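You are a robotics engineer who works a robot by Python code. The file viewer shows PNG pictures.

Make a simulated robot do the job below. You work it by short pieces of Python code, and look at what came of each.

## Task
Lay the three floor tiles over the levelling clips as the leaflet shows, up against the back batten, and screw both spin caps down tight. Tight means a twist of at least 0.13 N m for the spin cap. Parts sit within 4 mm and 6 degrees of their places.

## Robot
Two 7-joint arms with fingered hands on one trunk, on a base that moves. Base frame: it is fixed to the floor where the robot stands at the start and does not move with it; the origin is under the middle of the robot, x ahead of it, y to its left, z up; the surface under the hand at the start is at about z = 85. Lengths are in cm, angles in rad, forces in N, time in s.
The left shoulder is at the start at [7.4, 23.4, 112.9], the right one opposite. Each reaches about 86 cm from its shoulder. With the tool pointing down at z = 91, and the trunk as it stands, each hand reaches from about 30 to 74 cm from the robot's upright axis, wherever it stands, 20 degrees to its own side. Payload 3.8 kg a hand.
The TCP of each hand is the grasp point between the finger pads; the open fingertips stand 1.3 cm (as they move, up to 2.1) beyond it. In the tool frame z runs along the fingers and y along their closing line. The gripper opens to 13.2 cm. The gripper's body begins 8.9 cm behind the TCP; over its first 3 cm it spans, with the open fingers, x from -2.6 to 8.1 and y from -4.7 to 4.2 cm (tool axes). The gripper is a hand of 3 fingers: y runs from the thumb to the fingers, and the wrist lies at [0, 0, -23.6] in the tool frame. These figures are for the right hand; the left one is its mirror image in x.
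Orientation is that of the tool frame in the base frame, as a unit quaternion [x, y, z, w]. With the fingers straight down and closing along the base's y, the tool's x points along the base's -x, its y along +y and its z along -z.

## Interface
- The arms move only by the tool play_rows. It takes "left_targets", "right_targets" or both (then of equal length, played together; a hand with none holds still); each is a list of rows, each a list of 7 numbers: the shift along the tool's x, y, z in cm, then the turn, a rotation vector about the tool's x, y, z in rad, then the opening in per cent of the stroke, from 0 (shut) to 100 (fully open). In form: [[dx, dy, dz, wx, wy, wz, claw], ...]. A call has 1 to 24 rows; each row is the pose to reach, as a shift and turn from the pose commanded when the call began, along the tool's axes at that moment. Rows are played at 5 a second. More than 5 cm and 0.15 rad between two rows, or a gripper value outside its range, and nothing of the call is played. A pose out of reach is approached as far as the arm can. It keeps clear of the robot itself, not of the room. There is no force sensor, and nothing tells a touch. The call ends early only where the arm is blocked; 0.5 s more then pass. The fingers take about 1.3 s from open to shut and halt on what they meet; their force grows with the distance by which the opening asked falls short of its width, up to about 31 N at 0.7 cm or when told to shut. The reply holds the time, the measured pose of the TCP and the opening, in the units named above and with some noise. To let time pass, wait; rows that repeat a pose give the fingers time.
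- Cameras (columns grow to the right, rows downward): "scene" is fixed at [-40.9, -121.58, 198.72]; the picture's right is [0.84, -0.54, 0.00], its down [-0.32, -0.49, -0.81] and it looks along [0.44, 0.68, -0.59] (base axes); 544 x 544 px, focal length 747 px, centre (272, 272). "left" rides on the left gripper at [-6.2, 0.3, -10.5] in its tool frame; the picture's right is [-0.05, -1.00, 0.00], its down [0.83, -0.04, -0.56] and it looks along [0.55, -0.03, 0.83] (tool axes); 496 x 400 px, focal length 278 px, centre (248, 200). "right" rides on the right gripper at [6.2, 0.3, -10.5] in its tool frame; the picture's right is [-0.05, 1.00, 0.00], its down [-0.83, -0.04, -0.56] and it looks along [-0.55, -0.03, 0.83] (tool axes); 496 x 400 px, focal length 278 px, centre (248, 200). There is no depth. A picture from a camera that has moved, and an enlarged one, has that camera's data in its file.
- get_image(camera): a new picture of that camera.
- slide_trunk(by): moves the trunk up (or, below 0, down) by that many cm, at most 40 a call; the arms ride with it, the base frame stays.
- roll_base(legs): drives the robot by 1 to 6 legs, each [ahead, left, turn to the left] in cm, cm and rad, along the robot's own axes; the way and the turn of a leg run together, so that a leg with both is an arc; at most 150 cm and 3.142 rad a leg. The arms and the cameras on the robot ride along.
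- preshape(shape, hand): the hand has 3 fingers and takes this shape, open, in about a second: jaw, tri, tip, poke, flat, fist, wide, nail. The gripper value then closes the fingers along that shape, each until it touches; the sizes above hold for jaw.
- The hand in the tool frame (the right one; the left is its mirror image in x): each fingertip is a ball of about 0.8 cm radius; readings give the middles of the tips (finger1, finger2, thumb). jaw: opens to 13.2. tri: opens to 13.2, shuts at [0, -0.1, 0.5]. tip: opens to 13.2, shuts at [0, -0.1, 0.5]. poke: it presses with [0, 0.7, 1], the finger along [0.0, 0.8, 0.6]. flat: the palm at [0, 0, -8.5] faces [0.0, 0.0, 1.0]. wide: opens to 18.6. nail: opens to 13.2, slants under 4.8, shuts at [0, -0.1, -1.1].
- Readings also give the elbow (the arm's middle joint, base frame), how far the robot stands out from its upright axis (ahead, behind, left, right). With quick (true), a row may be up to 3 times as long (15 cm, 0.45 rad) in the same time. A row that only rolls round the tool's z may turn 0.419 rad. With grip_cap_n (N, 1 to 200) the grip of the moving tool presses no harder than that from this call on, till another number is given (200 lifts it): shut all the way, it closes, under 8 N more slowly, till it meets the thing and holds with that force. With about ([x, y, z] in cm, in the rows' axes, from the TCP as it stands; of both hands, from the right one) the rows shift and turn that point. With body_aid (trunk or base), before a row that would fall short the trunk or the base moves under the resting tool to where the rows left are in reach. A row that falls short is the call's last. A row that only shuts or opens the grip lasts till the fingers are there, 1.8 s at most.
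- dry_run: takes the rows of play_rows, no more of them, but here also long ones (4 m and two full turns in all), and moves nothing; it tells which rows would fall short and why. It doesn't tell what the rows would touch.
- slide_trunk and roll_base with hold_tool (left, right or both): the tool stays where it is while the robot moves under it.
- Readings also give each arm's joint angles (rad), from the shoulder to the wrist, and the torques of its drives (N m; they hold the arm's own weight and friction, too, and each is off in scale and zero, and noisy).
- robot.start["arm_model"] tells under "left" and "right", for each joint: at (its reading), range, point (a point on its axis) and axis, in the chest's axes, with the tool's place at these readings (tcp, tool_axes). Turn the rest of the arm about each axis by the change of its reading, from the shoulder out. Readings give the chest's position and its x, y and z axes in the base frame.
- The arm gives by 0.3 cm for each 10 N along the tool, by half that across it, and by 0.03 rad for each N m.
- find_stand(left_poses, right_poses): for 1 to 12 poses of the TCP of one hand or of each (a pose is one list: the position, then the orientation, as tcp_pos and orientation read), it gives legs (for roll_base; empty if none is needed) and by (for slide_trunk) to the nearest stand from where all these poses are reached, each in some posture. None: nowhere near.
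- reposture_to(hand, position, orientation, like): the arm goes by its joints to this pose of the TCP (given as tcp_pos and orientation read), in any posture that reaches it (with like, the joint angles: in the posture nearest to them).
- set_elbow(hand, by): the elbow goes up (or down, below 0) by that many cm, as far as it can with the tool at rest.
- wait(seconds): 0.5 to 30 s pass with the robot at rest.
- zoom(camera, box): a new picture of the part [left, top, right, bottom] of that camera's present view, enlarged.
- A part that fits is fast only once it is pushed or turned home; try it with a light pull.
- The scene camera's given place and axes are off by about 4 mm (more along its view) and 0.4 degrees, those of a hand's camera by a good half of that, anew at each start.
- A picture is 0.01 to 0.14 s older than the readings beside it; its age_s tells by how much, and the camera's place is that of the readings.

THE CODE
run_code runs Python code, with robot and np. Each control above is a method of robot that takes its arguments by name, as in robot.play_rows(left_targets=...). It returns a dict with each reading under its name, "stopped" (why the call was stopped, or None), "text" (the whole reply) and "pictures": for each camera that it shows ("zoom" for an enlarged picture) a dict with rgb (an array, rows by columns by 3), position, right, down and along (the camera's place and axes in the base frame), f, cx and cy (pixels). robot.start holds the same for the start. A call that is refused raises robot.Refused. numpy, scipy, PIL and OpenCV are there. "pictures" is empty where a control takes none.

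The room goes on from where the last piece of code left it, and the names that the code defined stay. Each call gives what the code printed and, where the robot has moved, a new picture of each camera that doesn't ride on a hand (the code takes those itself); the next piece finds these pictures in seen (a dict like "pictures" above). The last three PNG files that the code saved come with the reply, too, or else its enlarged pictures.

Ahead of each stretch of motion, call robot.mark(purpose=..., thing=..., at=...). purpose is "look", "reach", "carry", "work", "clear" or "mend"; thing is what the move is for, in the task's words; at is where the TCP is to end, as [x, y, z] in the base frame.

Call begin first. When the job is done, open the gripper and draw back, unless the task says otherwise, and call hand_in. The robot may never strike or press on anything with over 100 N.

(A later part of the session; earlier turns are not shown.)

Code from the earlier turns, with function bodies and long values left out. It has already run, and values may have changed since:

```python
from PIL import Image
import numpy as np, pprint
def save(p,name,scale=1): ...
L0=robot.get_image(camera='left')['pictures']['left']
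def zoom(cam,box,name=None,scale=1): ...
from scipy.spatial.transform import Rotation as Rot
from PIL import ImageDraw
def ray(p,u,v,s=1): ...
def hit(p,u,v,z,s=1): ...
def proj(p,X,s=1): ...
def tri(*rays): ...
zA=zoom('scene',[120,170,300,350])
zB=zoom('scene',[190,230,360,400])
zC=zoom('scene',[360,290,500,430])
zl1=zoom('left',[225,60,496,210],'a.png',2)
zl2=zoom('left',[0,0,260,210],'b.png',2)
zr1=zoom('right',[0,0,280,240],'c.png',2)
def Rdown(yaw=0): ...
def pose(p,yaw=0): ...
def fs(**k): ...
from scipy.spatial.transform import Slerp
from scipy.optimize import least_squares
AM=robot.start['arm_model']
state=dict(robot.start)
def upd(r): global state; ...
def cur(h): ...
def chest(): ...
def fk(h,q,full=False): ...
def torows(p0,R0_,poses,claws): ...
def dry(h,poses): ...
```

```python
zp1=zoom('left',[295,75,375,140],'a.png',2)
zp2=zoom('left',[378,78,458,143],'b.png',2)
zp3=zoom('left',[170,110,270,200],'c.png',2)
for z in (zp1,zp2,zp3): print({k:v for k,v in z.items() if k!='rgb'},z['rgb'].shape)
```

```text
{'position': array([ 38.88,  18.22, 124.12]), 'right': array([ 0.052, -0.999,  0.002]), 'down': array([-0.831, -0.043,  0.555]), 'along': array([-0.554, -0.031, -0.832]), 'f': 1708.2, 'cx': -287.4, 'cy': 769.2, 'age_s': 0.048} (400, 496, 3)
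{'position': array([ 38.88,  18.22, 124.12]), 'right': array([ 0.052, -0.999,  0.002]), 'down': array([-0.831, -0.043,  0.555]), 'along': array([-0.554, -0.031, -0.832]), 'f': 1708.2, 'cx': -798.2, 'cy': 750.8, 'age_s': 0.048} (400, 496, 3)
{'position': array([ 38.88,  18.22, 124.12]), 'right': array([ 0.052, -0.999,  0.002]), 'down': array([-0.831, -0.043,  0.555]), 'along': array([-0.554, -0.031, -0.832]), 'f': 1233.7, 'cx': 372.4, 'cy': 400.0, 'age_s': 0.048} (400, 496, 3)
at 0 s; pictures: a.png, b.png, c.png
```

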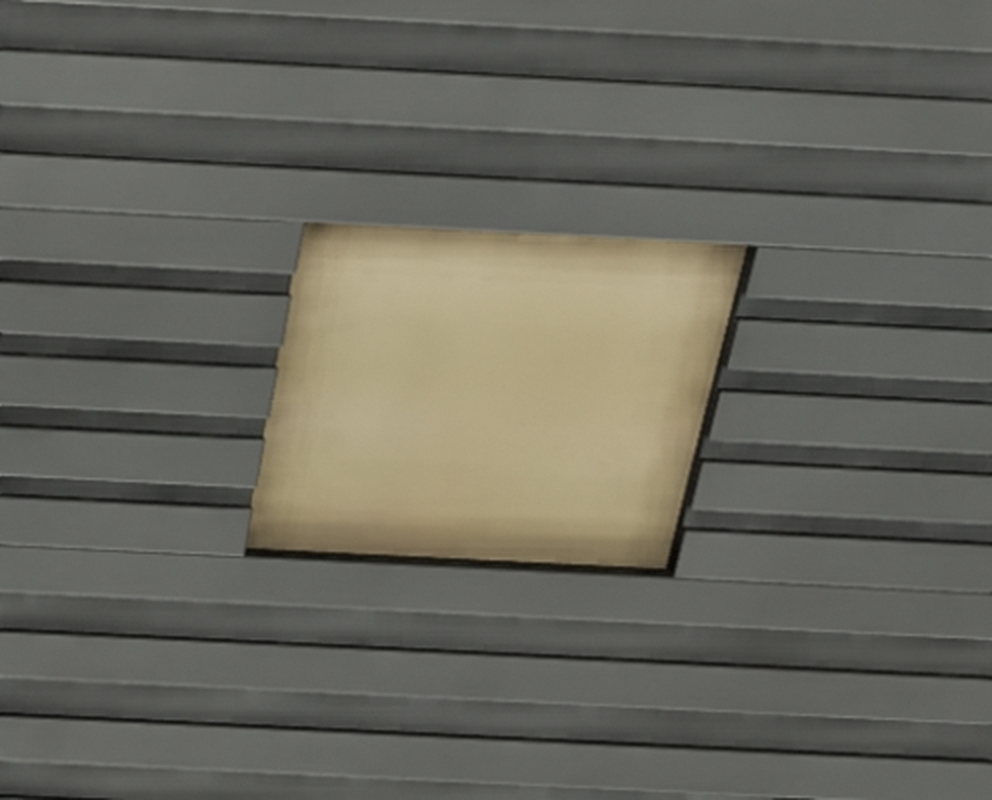

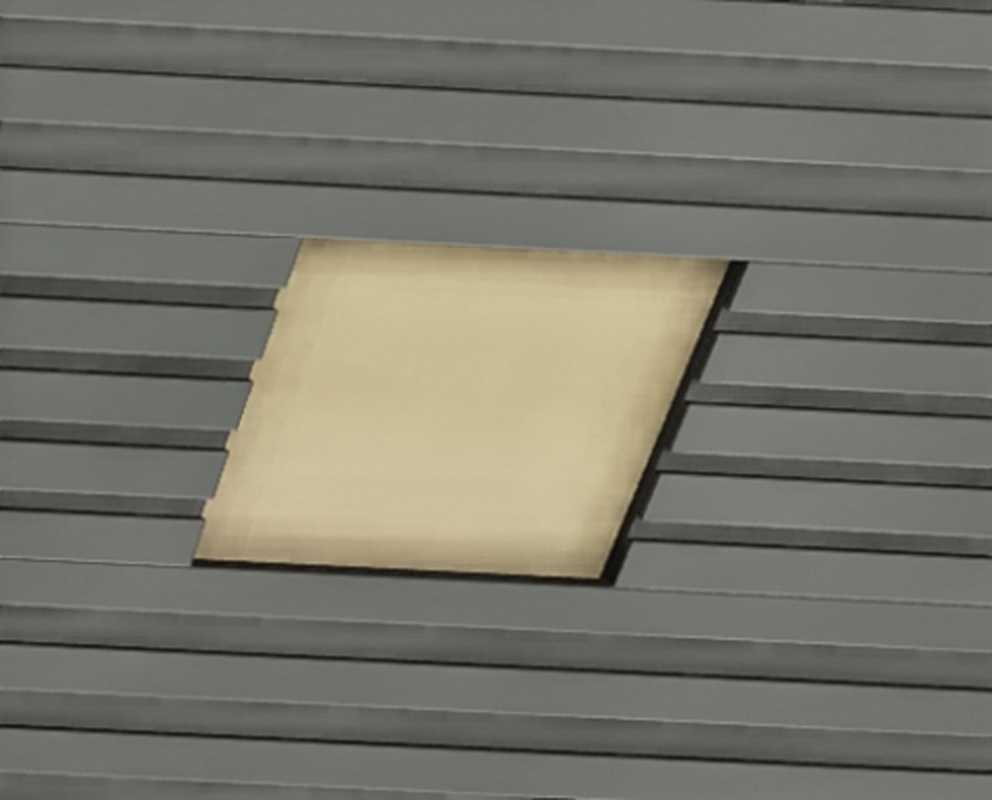

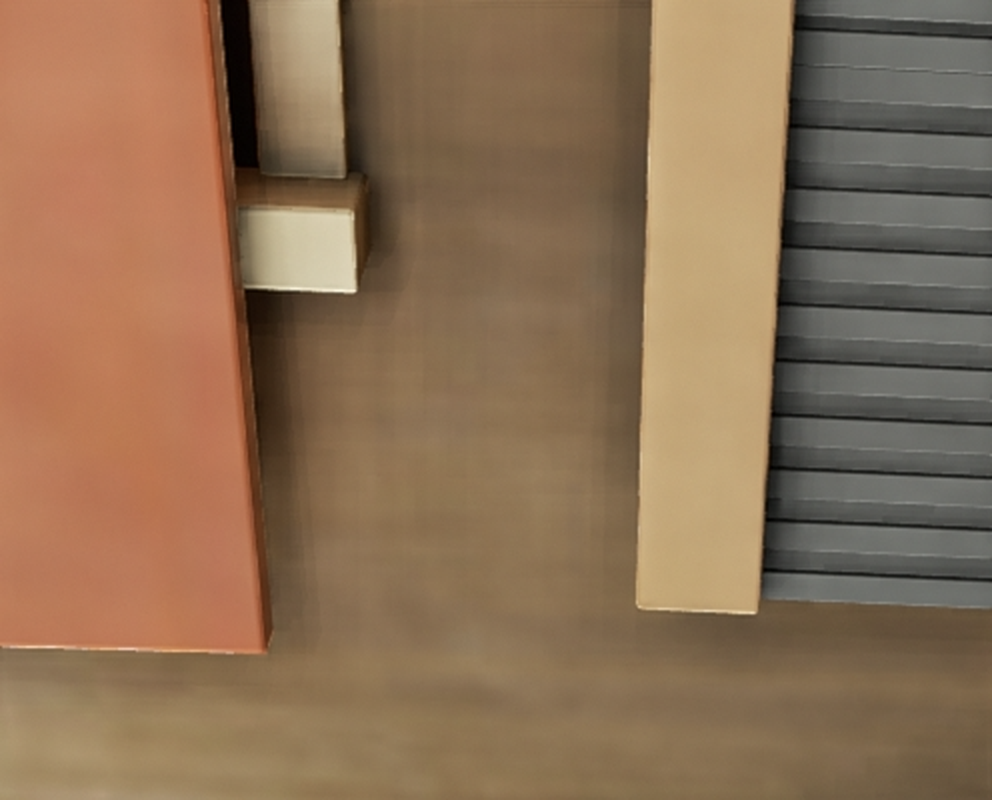

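```python
from scipy.interpolate import PchipInterpolator
OBS=[]
def ob(name,cam,p,u,v,s=2,w=1.0):
    OBS.append(dict(name=name,cam=cam,p={k:(np.array(x) if k in('position','right','down','along') else x) for k,x in p.items() if k!='rgb'},u=u/s,v=v/s,w=w))
for n,q in zip(['p1_bl','p1_br','p1_fr','p1_fl'],[(303,223),(758,246),(674,577),(245,556)]): ob(n,'left',zp1,*q)
for n,q in zip(['p2_bl','p2_br','p2_fr','p2_fl'],[(302,238),(749,261),(614,586),(191,566)]): ob(n,'left',zp2,*q)
ob('batL_fo','left',zp3,637,609);ob('batL_fi','left',zp3,757,613);ob('red_fr','left',zp3,266,653);ob('railF_fr','left',zp3,356,293);ob('railF_br','left',zp3,354,209)
cmd={h:cur(h) for h in('left','right')}; claw={'left':100.,'right':100.}
def sync(h): cmd[h]=cur(h)
def curve(h,wps,blend=4.0):
    """dense rounded polyline through waypoints (pos,Rot,claw); first point = commanded pose"""
    p0,R0_=cmd[h]
    P=[np.array(p0)];V=[np.zeros(3)];C=[claw[h]];Rs=[R0_]
    for p,R,c in wps:
        P.append(np.array(p,float));Rs.append(R if R is not None else Rs[-1]);C.append(C[-1] if c is None else c)
    P=np.array(P);n=len(P)
    seg=[max(np.linalg.norm(P[i+1]-P[i]),(Rs[i].inv()*Rs[i+1]).magnitude()*30,abs(C[i+1]-C[i])*0.06,1e-3) for i in range(n-1)]
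    S=np.r_[0,np.cumsum(seg)]
    sl=Slerp(S,Rot.concatenate(Rs))
    def f(s):
        s=min(max(s,0),S[-1])
        p=np.array([np.interp(s,S,P[:,k]) for k in range(3)])
        for i in range(1,n-1):
            b=min(blend,seg[i-1]*0.5,seg[i]*0.5)
            if abs(s-S[i])<b:
                a=P[i]-(P[i]-P[i-1])/seg[i-1]*b;c=P[i]+(P[i+1]-P[i])/seg[i]*b;t=(s-S[i]+b)/(2*b)
                p=(1-t)**2*a+2*t*(1-t)*P[i]+t*t*c
        return p,sl([s])[0],float(np.interp(s,S,C))
    return f,S[-1]
def profile(n,ein=1.5,eout=2.0):
    t=np.arange(n)+0.5
    v=np.minimum(1,np.minimum(t/ein if ein else 1,(n-t)/eout if eout else 1));return np.cumsum(v)/v.sum()
def plan(step=4.0,n=None,blend=4.0,ein=1.5,eout=2.0,**hands):
    cs={h:curve(h,w,blend) for h,w in hands.items()}
    Lm=max(c[1] for c in cs.values())
    if n is None:
        n=1
        while np.diff(np.r_[0,profile(n,ein,eout)]).max()*Lm>step: n+=1
    u=profile(n,ein,eout)
    return {h:[c[0](x*c[1]) for x in u] for h,c in cs.items()}
def show(r=None):
    for h in('left','right'):
        p,R=cur(h);e=(R*cmd[h][1].inv()).as_rotvec()
        print(h,p,'err',p-cmd[h][0],'rot err',e,'gap',state[h+'_finger_gap'],'q',state[h+'_joint angles'])
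    print('t',state['time'],'chest',state['chest position'],'base',state['robot x, y, heading'],'stopped',state['stopped'])
def play(pl,dryrun=False,quiet=False,**kw):
    n=len(next(iter(pl.values())));r=None
    if dryrun:
        k=max(1,int(np.ceil(n/24)));idx=list(range(n-1,-1,-k))[::-1]
        a={h+'_targets':torows(*cmd[h],[(pl[h][i][0],pl[h][i][1]) for i in idx],[pl[h][i][2] for i in idx]) for h in pl}
        r=robot.dry_run(**a);print(n,'rows;',r['text']);return r
    for i in range(0,n,24):
        a={h+'_targets':torows(*cmd[h],[(x[0],x[1]) for x in w[i:i+24]],[x[2] for x in w[i:i+24]]) for h,w in pl.items()}
        r=upd(robot.play_rows(**a,**kw))
        for h,w in pl.items():
            x=w[i:i+24][-1];cmd[h]=(x[0],x[1]);claw[h]=x[2]
        if r['stopped']:
            print('STOPPED',r['text']);break
    if not quiet: show()
    return r
pl=plan(right=[((41.3,-42,96),Rdown(-0.12),30)],left=[((29.3,55.5,106),Rdown(0),100)])
play(pl,dryrun=True)
robot.mark(purpose='reach',thing='levelling clip',at=[41.3,-42,86.3])
r=upd(robot.preshape(shape='tip',hand='right'));print(r['text'])
r=play(pl);print(r['text'])
R1=robot.get_image(camera='right')['pictures']['right'];L1=robot.get_image(camera='left')['pictures']['left']
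save(R1,'r.png',2);save(L1,'l.png',2)
```

```text
12 rows; every row is in reach
left fingertips at the last pose, as now bent (base frame): [[30.5, 62.9, 105.4], [28.1, 62.9, 105.4], [29.3, 48.0, 105.6]]
right fingertips at the last pose, as now bent (base frame): [[40.9, -34.5, 95.4], [43.3, -34.8, 95.4], [40.3, -49.4, 95.5]]
time: 0.9
left_tcp_pos: [32.67, 17.8, 113.69]
left_orientation: [0.0, 1.0, 0.0, 0.0]
left_finger_gap: 13.19
left_shape: jaw
left_fingertips: [[-1.16, 7.4, 0.41], [1.18, 7.36, 0.54], [0.02, -7.53, 0.41]]
left_joint angles: [2.046, 1.258, -0.744, 2.121, -0.904, 1.988, -0.019]
left_joint torques: [14.73, 3.23, 3.12, -4.09, -0.1, 0.04, 0.1]
left_elbow: [29.86, 44.04, 123.5]
right_tcp_pos: [48.4, -15.06, 111.35]
right_orientation: [-0.001, 1.0, 0.0, 0.0]
right_finger_gap: 13.2
right_shape: tip
right_fingertips: [[1.21, 7.34, 0.5], [-1.15, 7.44, 0.53], [-0.05, -7.5, 0.34]]
right_joint angles: [2.089, 1.051, -1.037, 1.611, -1.253, 1.951, 2.7]
right_joint torques: [13.52, 3.27, 5.46, -1.89, -0.13, -0.14, 0.15]
right_elbow: [33.99, -38.53, 122.95]
trunk travel left (down, up): [-41.5, 6.7]
robot x, y, heading: [0.03, 0.15, -0.003]
stands out: [53.3, 28.0, 51.5, 45.7]
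chest position: [2.85, -0.03, 111.81]
chest axes: [[0.9293, 0.0, -0.3693], [0.0, 1.0, 0.0], [0.3693, 0.0, 0.9293]]
left [ 29.26  55.47 105.83] err [-0.04 -0.03 -0.17] rot err [-0.002  0.     0.   ] gap 13.19 q [1.712, 2.313, -1.213, 1.838, -1.154, 1.703, -1.574]
right [ 41.31 -42.13  95.8 ] err [ 0.01 -0.13 -0.2 ] rot err [ 0.004 -0.     0.004] gap 3.54 q [1.731, 1.869, -1.318, 1.965, -1.302, 1.48, 2.189]
t 3.8 chest [2.83, -0.03, 111.86] base [0.03, 0.15, -0.003] stopped None
time: 3.8
left_tcp_pos: [29.26, 55.47, 105.83]
left_orientation: [0.0, 1.0, -0.001, 0.0]
left_finger_gap: 13.19
left_shape: jaw
left_fingertips: [[-1.16, 7.4, 0.41], [1.18, 7.36, 0.54], [0.02, -7.53, 0.41]]
left_joint angles: [1.712, 2.313, -1.213, 1.838, -1.154, 1.703, -1.574]
left_joint torques: [2.21, 5.03, 4.41, -3.48, -0.23, -0.04, 0.03]
left_elbow: [0.06, 52.83, 124.62]
right_tcp_pos: [41.31, -42.13, 95.8]
right_orientation: [0.058, 0.998, 0.002, 0.0]
right_finger_gap: 3.54
right_shape: tip
right_fingertips: [[1.15, 2.63, 0.33], [-1.24, 2.65, 0.37], [-0.08, -2.17, 0.21]]
right_joint angles: [1.731, 1.869, -1.318, 1.965, -1.302, 1.48, 2.189]
right_joint torques: [6.75, 4.25, 5.79, -1.72, -0.21, -0.04, 0.17]
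right_elbow: [13.98, -53.97, 121.22]
left joints allow a turn about the tool's z of: [1.396, -4.712]
right joints allow a turn about the tool's z of: [0.698, -5.061]
trunk travel left (down, up): [-41.5, 6.7]
robot x, y, heading: [0.03, 0.15, -0.003]
stands out: [46.2, 28.0, 63.8, 61.4]
chest position: [2.83, -0.03, 111.86]
chest axes: [[0.9297, 0.0, -0.3682], [0.0, 1.0, 0.0], [0.3682, 0.0, 0.9297]]
at 4 s; pictures: scene, r.png, l.png
```

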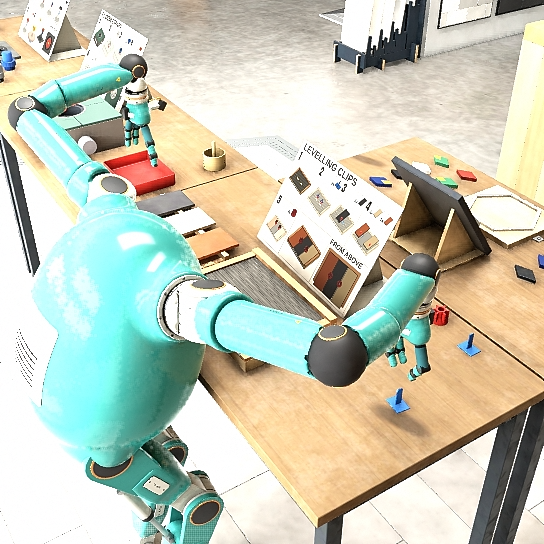

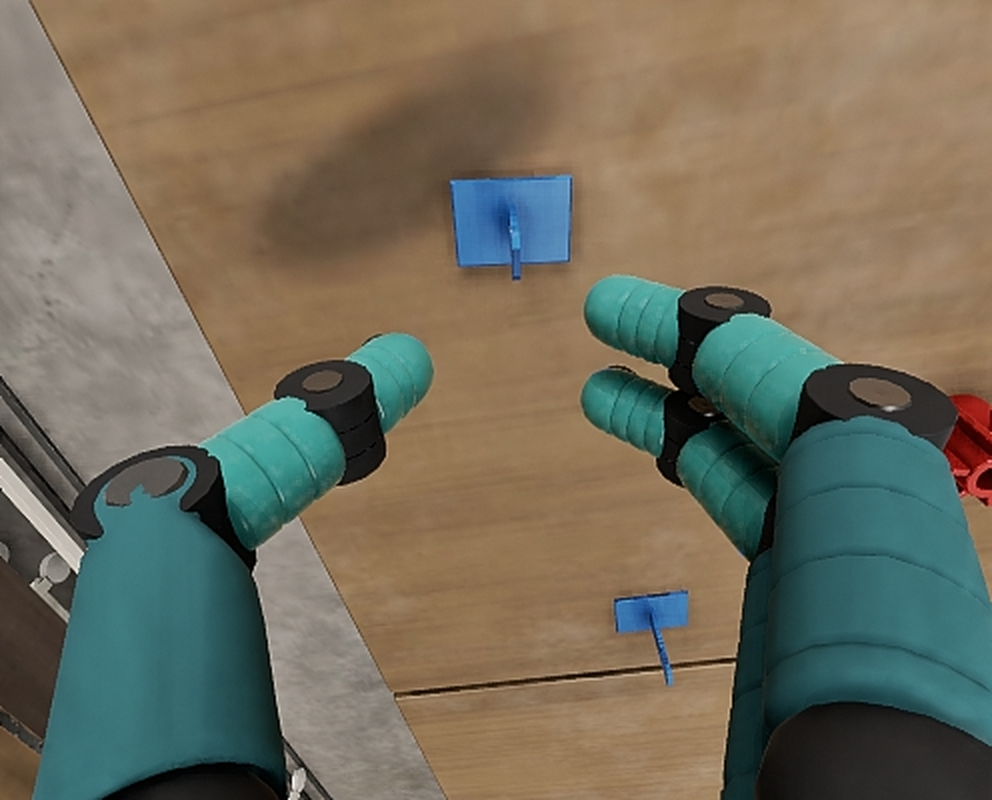

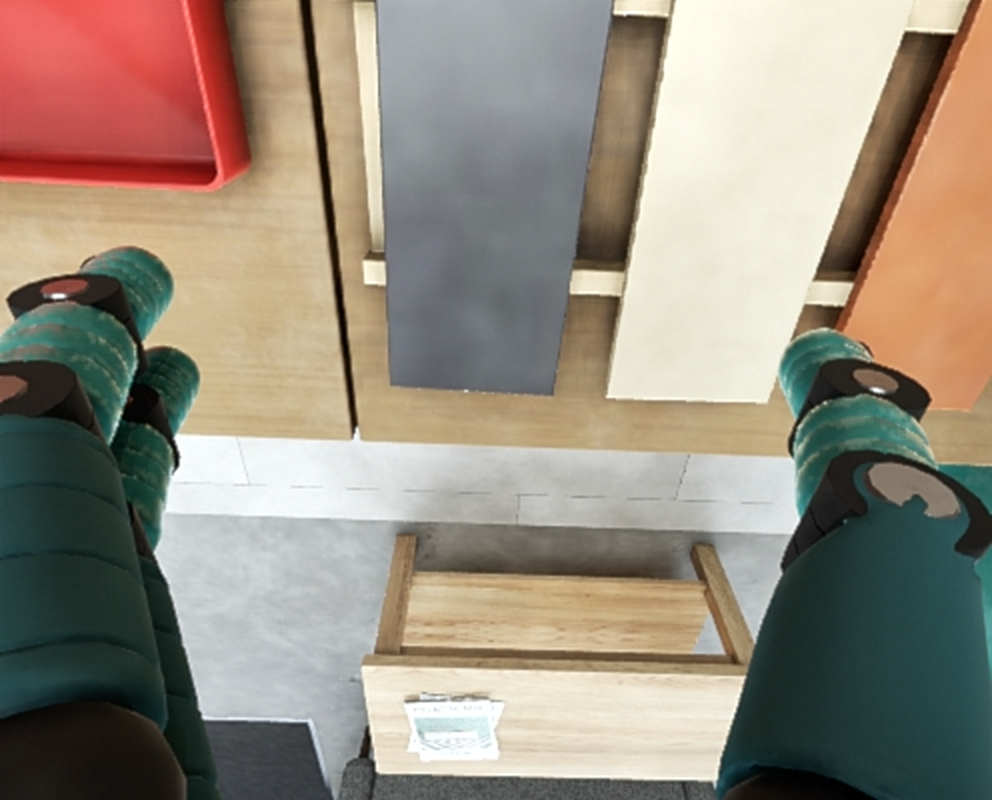

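```python
z=zoom('scene',[255,135,425,325],'a.png',2)
zc1=zoom('right',[215,78,297,148],'b.png',2)
zc2=zoom('right',[285,283,367,353],'c.png',2)
print(hit(L1,405,537,0,2),hit(L1,703,547,0,2),[hit(L1,365,660,z_,2) for z_ in (35,45)],[hit(L1,750,672,z_,2) for z_ in (35,45)])
```

```text
[-93.009  76.712   0.   ] [-92.775 -14.203   0.   ] [array([-100.348,   82.479,   35.   ]), array([-83.659,  79.229,  45.   ])] [array([-100.777,  -17.731,   35.   ]), array([-84.035,  -8.667,  45.   ])]
at 4 s; pictures: a.png, b.png, c.png
```

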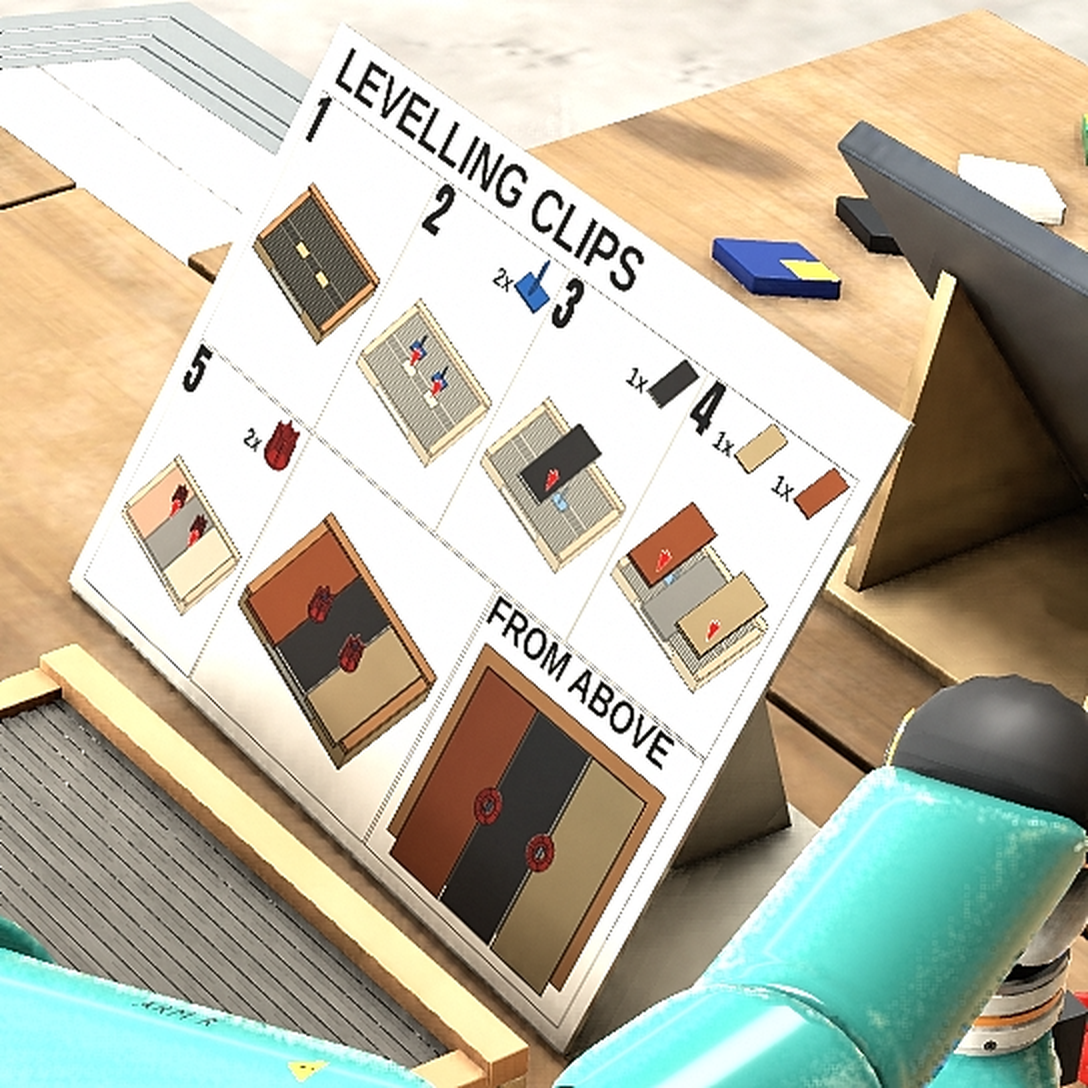

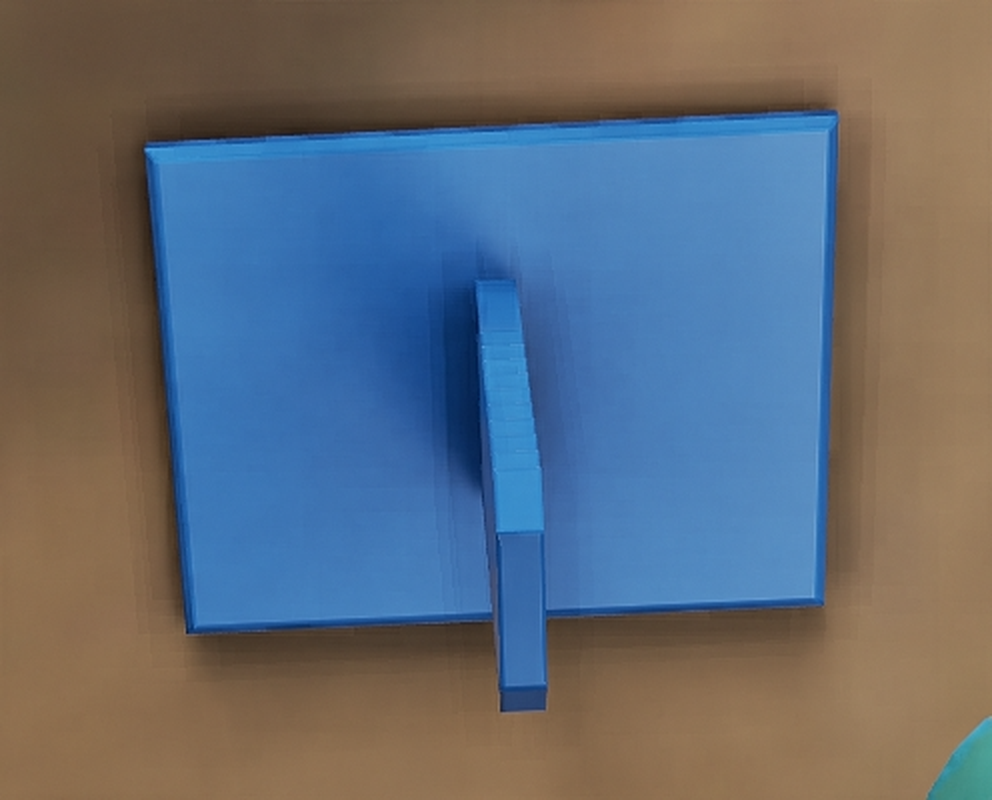

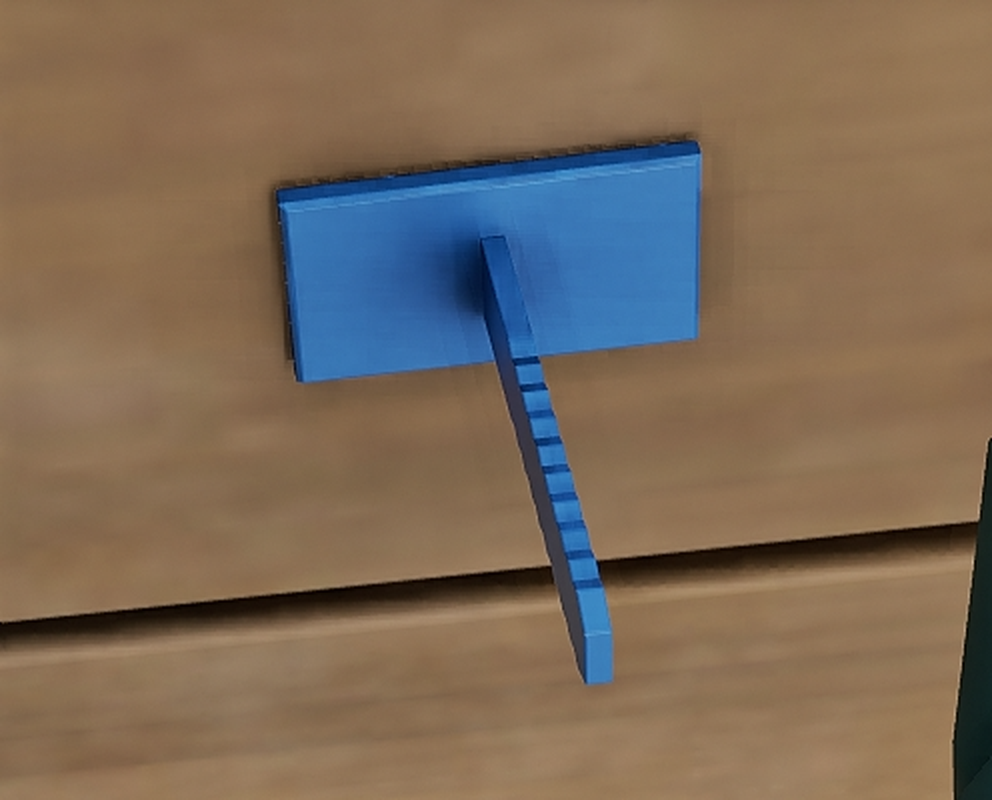

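```python
for n,q in zip(['A_mm','A_mp','A_pp','A_pm','A_top'],[(145,147),(838,114),(825,605),(187,634),(522,610)]): ob(n,'right',zc1,*q)
for n,q in zip(['A_mp','A_mm','A_pm','A_top'],[(181,766),(261,861),(352,827),(279,690)]): ob(n,'scene',zC,*q,s=1.8)
ob('A_mp','right',zr1,75,15);ob('A_pp','right',zr1,107,129)
for n,q in zip(['B_mm','B_mp','B_pp','B_pm','B_top'],[(279,194),(700,147),(698,338),(299,382),(598,659)]): ob(n,'right',zc2,*q)
for n,q in zip(['B_mp','B_mm','B_pm','B_pp','B_top'],[(678,389),(776,463),(846,428),(749,353),(781,304)]): ob(n,'scene',zC,*q,s=1.8)
ob('B_mp','right',zr1,433,650);ob('B_pp','right',zr1,452,707);ob('B_top','right',zr1,363,738)
ob('cap1','scene',zC,216,218,1.8);ob('cap1','right',zr1,640,460);ob('cap2','scene',zC,566,133,1.8);ob('cap2','right',zr1,623,734)
ob('batB_or','scene',zB,848,507,1.8);ob('batB_or','right',zr1,792,129);ob('batB_ir','scene',zB,810,523,1.8);ob('batB_ir','right',zr1,786,51)
ob('batR_fo','scene',zB,316,742,1.8);ob('batR_fo','left',zl1,905,596);ob('batR_fi','scene',zB,288,715,1.8);ob('batR_fi','left',zl1,858,595)
ob('railB_br','scene',zA,592,462,1.8);ob('railB_br','left',zl2,763,88);ob('railB_fr','scene',zA,568,470,1.8);ob('railB_fr','left',zl2,762,141)
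ob('leaf_base','scene',zC,325,37,1.8);ob('leaf_base','right',zr1,875,680)
def overlay(p,items,name,s=2,circ=()):
    im=Image.fromarray(p['rgb']);im=im.resize((int(im.width*s),int(im.height*s)),Image.LANCZOS);d=ImageDraw.Draw(im)
    for pts,col in items:
        q=proj(p,np.array(pts).reshape(-1,3),s)
        if len(q)==1:
            u,v=q[0];d.line([u-6,v,u+6,v],fill=col);d.line([u,v-6,u,v+6],fill=col)
        else: d.line([tuple(x) for x in q],fill=col)
    for c,r_,col in circ:
        o=np.array(p['position']);a=np.array(c)-o;D=np.linalg.norm(a);a/=D
        e1=np.cross(a,[1,0.1,0]);e1/=np.linalg.norm(e1);e2=np.cross(a,e1);t=np.linspace(0,2*np.pi,60)[:,None]
        pts=o+a*(D-r_*r_/D)+r_*np.sqrt(1-(r_/D)**2)*(np.cos(t)*e1+np.sin(t)*e2)
        d.line([tuple(x) for x in proj(p,pts,s)],fill=col)
    im.save(name)
def tips(h):
    p,R=cur(h);return p+R.apply(np.array(state[h+'_fingertips']))
zf=zoom('right',[165,115,365,245]);overlay(zf,[],'a.png',2,[(c,0.8,'red') for c in tips('right')])
zl3=zoom('left',[165,0,496,215],'b.png',2)
zl4=zoom('left',[20,110,130,200]);overlay(zl4,[],'c.png',2,[(c,0.8,'red') for c in tips('left')])
```

```text
at 4 s; pictures: a.png, b.png, c.png
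```

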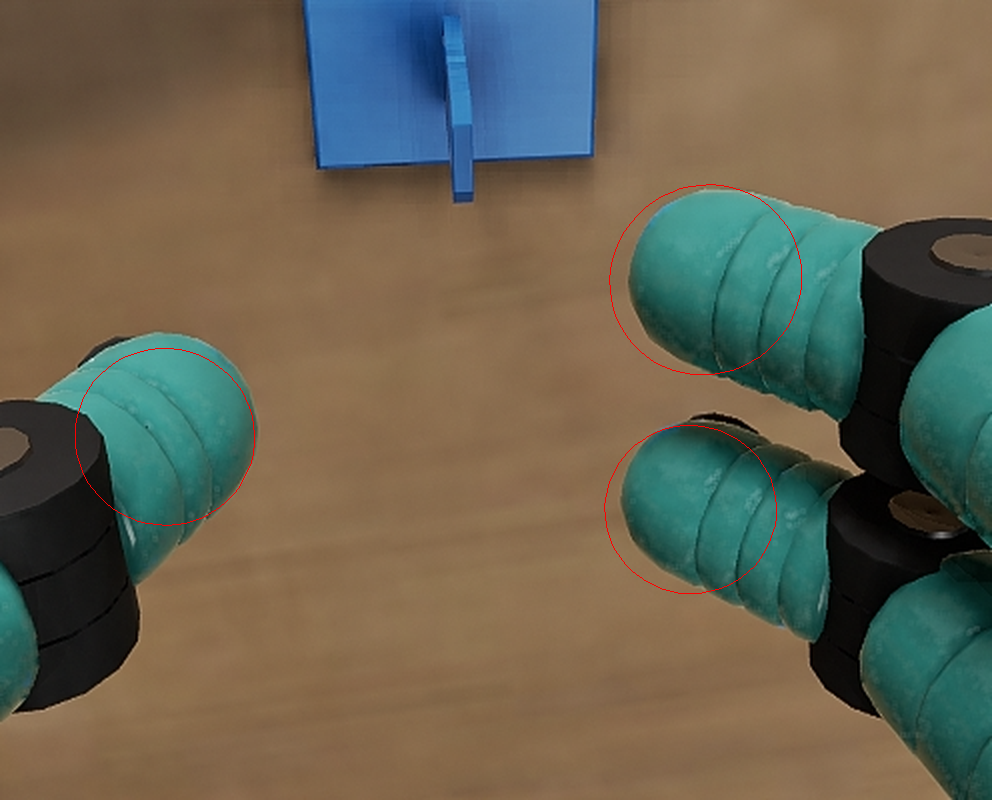

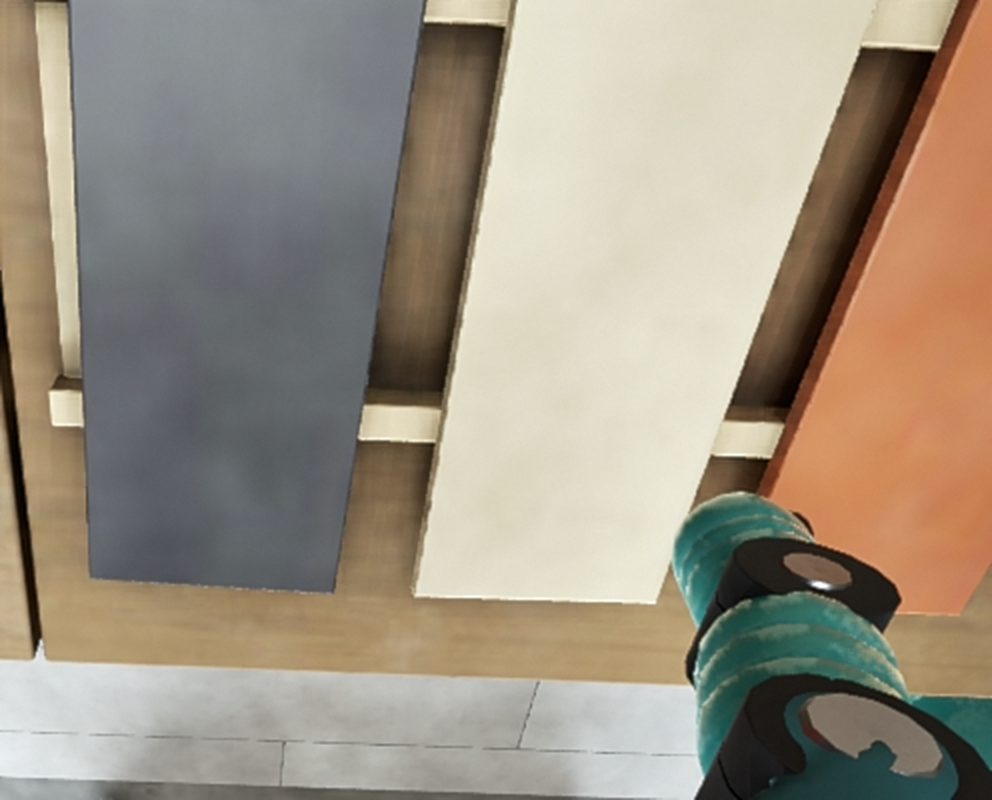

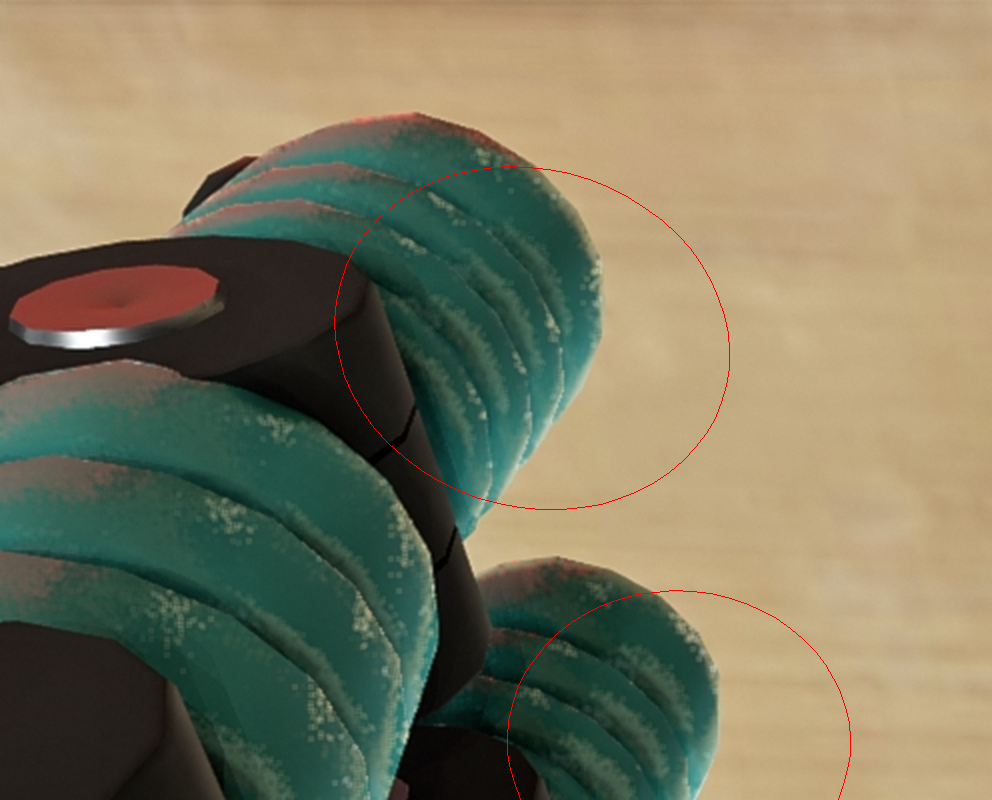

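```python
BALL=[]
def ball(cam,p,c,pts,s=2):
    for u,v in pts: BALL.append(dict(cam=cam,p={k:(np.array(x) if k in('position','right','down','along') else x) for k,x in p.items() if k!='rgb'},c=np.array(c),u=u/s,v=v/s))
tl=tips('left');tr=tips('right')
ball('left',zl4,tl[0],[(415,113),(470,130),(540,175),(585,225),(602,280),(600,335)])
ball('left',zl4,tl[1],[(555,557),(610,570),(670,605),(708,655),(719,700)])
ball('left',zl3,tl[2],[(750,492),(715,497),(687,517),(674,545),(676,572)])
ball('right',zf,tr[0],[(720,189),(680,197),(648,225),(630,270),(635,310),(660,343)])
ball('right',zf,tr[1],[(690,423),(655,436),(630,465),(622,495),(630,535),(655,562)])
ball('right',zf,tr[2],[(165,333),(205,342),(238,372),(256,415),(252,460),(235,490)])
ob('beige_fr','left',zl2,412,685);ob('beige_fr','left',zl3,656,604);ob('red_fr','left',zl3,962,614)
CAL={c:np.zeros(6) for c in('scene','left','right')}
def fix(p,cam,cal=None):
    x=(CAL[cam] if cal is None else cal)
    M=np.stack([p['right'],p['down'],p['along']],1);U,_,Vt=np.linalg.svd(M);M=U@Vt
    M2=M@Rot.from_rotvec(x[3:]).as_matrix()
    q=dict(p);q['position']=np.array(p['position'])+M@x[:3];q['right'],q['down'],q['along']=M2.T
    return q
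PT={}
def BA(extra=None,verbose=True):
    global PT
    names=[n for n in dict.fromkeys(o['name'] for o in OBS) if sum(o['name']==n for o in OBS)>1]
    X0=[tri(*[ray(fix(o['p'],o['cam']),o['u'],o['v']) for o in OBS if o['name']==n])[0] for n in names]
    cams=['scene','left','right']
    def res(x):
        cal={c:x[6*i:6*i+6] for i,c in enumerate(cams)};rb=x[18];X=dict(zip(names,x[19:].reshape(-1,3)));r=[]
        for c in cams:
            k=1 if c=='scene' else 0.6
            r+=list(cal[c][:3]/(np.array([0.4,0.4,0.6])*k))+list(cal[c][3:]/(0.007*k))
        r.append((rb-0.78)/0.03)
        for o in OBS:
            if o['name'] in X:
                p=fix(o['p'],o['cam'],cal[o['cam']]);D=np.linalg.norm(X[o['name']]-p['position'])
                e=(proj(p,X[o['name']])-[o['u'],o['v']])/p['f']*D
                r+=list(e/np.hypot(0.03,D/p['f']*1.0)*o['w'])
        for o in BALL:
            oo,d=ray(fix(o['p'],o['cam'],cal[o['cam']]),o['u'],o['v'])
            r.append((np.linalg.norm(np.cross(o['c']-oo,d))-rb)/0.12)
        if extra: r+=list(extra(X))
        return np.array(r)
    s=least_squares(res,np.r_[CAL['scene'],CAL['left'],CAL['right'],0.78,np.ravel(X0)],loss='soft_l1')
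    for i,c in enumerate(cams): CAL[c]=s.x[6*i:6*i+6]
    PT=dict(zip(names,s.x[19:].reshape(-1,3)))
    if verbose:
        print('rms',np.sqrt(np.mean(s.fun**2)),'max',np.abs(s.fun).max(),'ball r',s.x[18])
        for c in cams: print(c,CAL[c][:3],np.degrees(CAL[c][3:]))
        for n in names: print(n,PT[n])
def ex1(X):
    zs=[X[n][2] for n in X if n[:2] in('A_','B_') and n[2:]!='top'];m=np.mean(zs)
    r=[(z-m)/0.04 for z in zs]+[(X['cap1'][2]-X['cap2'][2])/0.03,(X['A_top'][2]-X['B_top'][2])/0.03,(X['batR_fo'][2]-X['batR_fi'][2])/0.03,(X['batB_or'][2]-X['batB_ir'][2])/0.03,(X['beige_fr'][2]-X['red_fr'][2])/0.05]
    return r
BA(ex1)
```

```text
rms 0.39023311694822277 max 2.083291085184787 ball r 0.77192357520696
scene [0.031 0.001 0.007] [ 0.462 -0.193 -0.118]
left [0.5   0.189 0.264] [-0.089 -0.075 -0.033]
right [-0.09   0.07   0.138] [ 0.023 -0.099  0.08 ]
red_fr [16.882 24.708 87.648]
A_mm [ 39.533 -43.513  84.872]
A_mp [ 40.1   -39.119  84.846]
A_pp [ 43.289 -39.528  84.879]
A_pm [ 42.737 -43.916  84.873]
A_top [ 41.397 -41.503  89.228]
B_mm [ 64.956 -38.935  84.857]
B_mp [ 64.909 -34.535  84.863]
B_pp [ 68.216 -34.501  84.881]
B_pm [ 68.254 -38.894  84.874]
B_top [ 66.595 -36.701  89.224]
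cap1 [ 54.914 -22.499  88.19 ]
cap2 [ 67.883 -25.41   88.192]
batB_or [ 44.293 -15.874  89.243]
batB_ir [ 42.337 -15.903  89.245]
batR_fo [ 19.048 -16.362  89.169]
batR_fi [ 18.958 -14.473  89.167]
railB_br [37.484 22.978 87.116]
railB_fr [36.141 23.058 87.095]
leaf_base [ 67.706 -13.748  84.909]
beige_fr [16.771 37.625 87.639]
at 4 s; pictures: none, as the robot has not moved
```

```python
def H(p,cam,u,v,z,s=2): return hit(fix(p,cam),u,v,z,s)
def hitplane(p,cam,u,v,P0,n,s=2):
    o,d=ray(fix(p,cam),u,v,s);n=np.array(n);return o+d*((np.array(P0)-o)@n)/(d@n)
cA=np.mean([PT[k] for k in('A_mm','A_mp','A_pp','A_pm')],0);ex_=PT['A_pm']+PT['A_pp']-PT['A_mm']-PT['A_mp'];ey_=PT['A_mp']+PT['A_pp']-PT['A_mm']-PT['A_pm']
print(cA,np.arctan2(ex_[1],ex_[0]),np.arctan2(-ey_[0],ey_[1]))
RA=Rot.from_euler('z',-0.128)
loc=lambda X:RA.inv().apply(X-cA)
print('stem base -x edge',loc(H(zc1,'right',477,280,85.02)),loc(H(zc1,'right',516,280,85.02)))
print('top',[loc(H(zc1,'right',*q,89.23)) for q in[(497,531),(544,530),(499,688),(547,687)]])
print('chamfer low',[loc(H(zc1,'right',*q,88.93)) for q in[(494,468),(541,467),(500,712),(547,710)]])
zs=zoom('scene',[383,383,415,417],'a.png',1.6)
p,R=cur('right')
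for nm,q,xx in (('f1 knuckle',(724,301),2.3),('f1 knuckle2',(880,394),2.4),('th knuckle',(322,380),1.1),('th knuckle2',(146,478),1.2)):
    print(nm,R.inv().apply(hitplane(R1,'right',*q,p+R.apply([xx,0,0]),R.apply([1,0,0]))-p))
r=robot.get_image(camera='right');print(r['text'])
zs2=zoom('scene',[375,325,445,395],'b.png',1.6)
```

```text
[ 41.415 -41.519  84.868] -0.1263064847620389 -0.12668804632894273
stem base -x edge [-0.728 -0.123  0.152] [-0.717  0.13   0.152]
top [array([-0.469, -0.118,  4.362]), array([-0.463,  0.138,  4.362]), array([ 0.426, -0.131,  4.362]), array([0.432, 0.138, 4.362])]
chamfer low [array([-0.72 , -0.119,  4.062]), array([-0.714,  0.138,  4.062]), array([ 0.686, -0.124,  4.062]), array([0.686, 0.145, 4.062])]
f1 knuckle [ 2.3    3.749 -2.105]
f1 knuckle2 [ 2.4    4.506 -5.062]
th knuckle [ 1.1   -3.095 -1.966]
th knuckle2 [ 1.2   -4.863 -4.575]
taken
at 4 s; pictures: a.png, b.png
```

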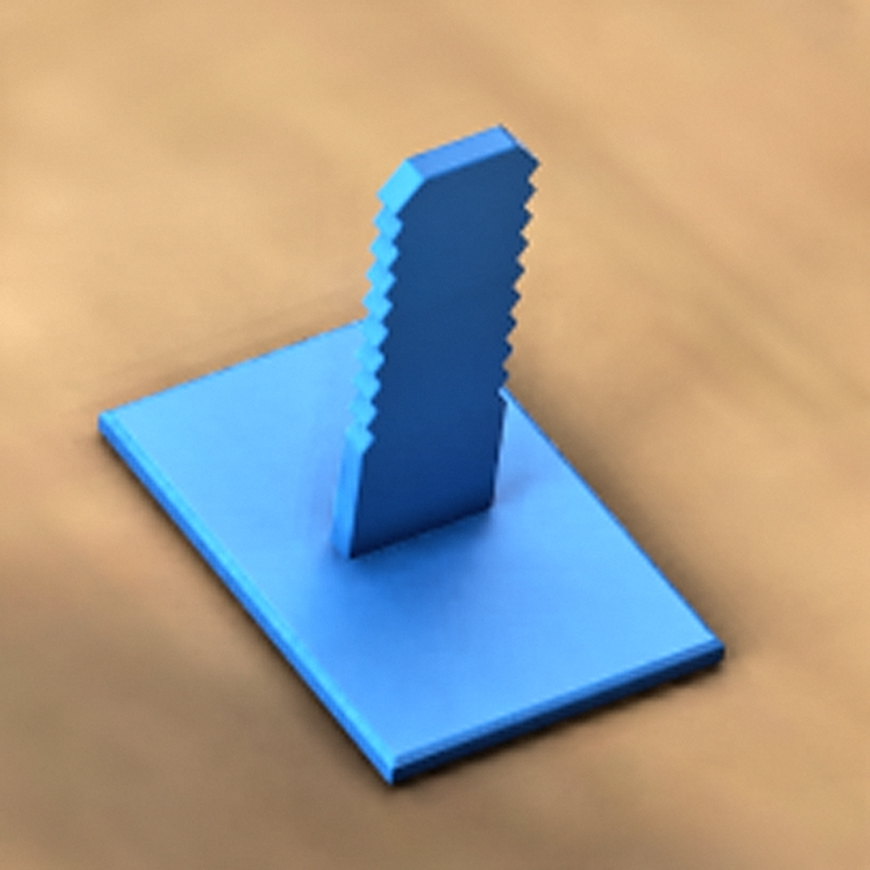

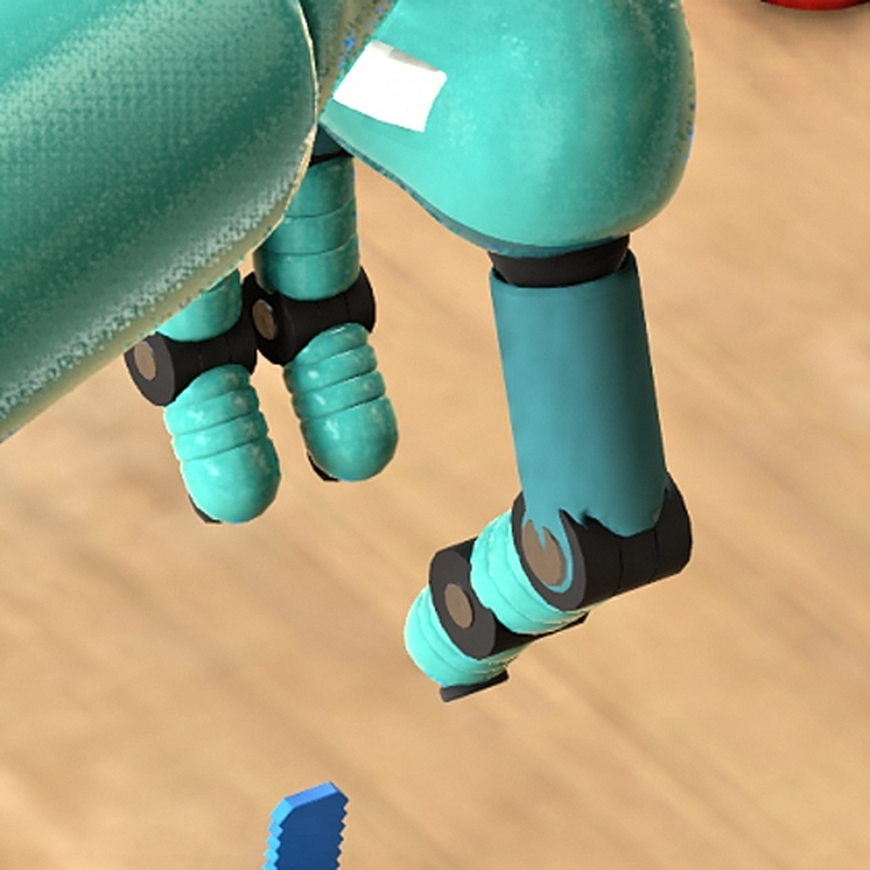

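```python
def pic(cam,name=None,s=2):
    p=robot.get_image(camera=cam)['pictures'][cam]
    if name: save(p,name,s)
    return p
def zoomat(cam,X,half,name=None,s=2):
    p=pic(cam);u,v=proj(fix(p,cam),X);W,Hh=(544,544) if cam=='scene' else (496,400)
    hw=half;hh=half*Hh/W
    u=min(max(u,hw),W-hw);v=min(max(v,hh),Hh-hh)
    return zoom(cam,[int(round(u-hw)),int(round(v-hh)),int(round(u+hw)),int(round(v+hh))],name,s)
pl=plan(step=3,right=[((41.38,-41.5,92),Rdown(-0.127),22),((41.38,-41.47,88.4),Rdown(-0.127),18)])
r=play(pl);print(state['right_fingertips'],tips('right'))
zc3=zoomat('right',[41.4,-41.5,86.5],75,'a.png')
zs=zoomat('scene',[41.4,-41.5,88],25,'b.png',1.6)
```

```text
left [ 29.24  55.48 105.85] err [-0.06 -0.02 -0.15] rot err [0. 0. 0.] gap 13.19 q [1.71, 2.314, -1.211, 1.84, -1.154, 1.703, -1.574]
right [ 41.38 -41.42  88.37] err [ 0.    0.05 -0.03] rot err [ 0.002 -0.     0.001] gap 2.27 q [1.592, 1.813, -1.382, 2.002, -1.408, 1.286, 2.248]
t 5.2 chest [2.83, -0.03, 111.86] base [0.03, 0.15, -0.003] stopped None
[[1.21, 1.82, 0.48], [-1.14, 1.95, 0.51], [-0.02, -2.09, 0.41]] [[ 40.409 -39.461  87.894]
 [ 42.756 -39.628  87.864]
 [ 41.137 -43.495  87.956]]
at 5 s; pictures: scene, a.png, b.png
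```

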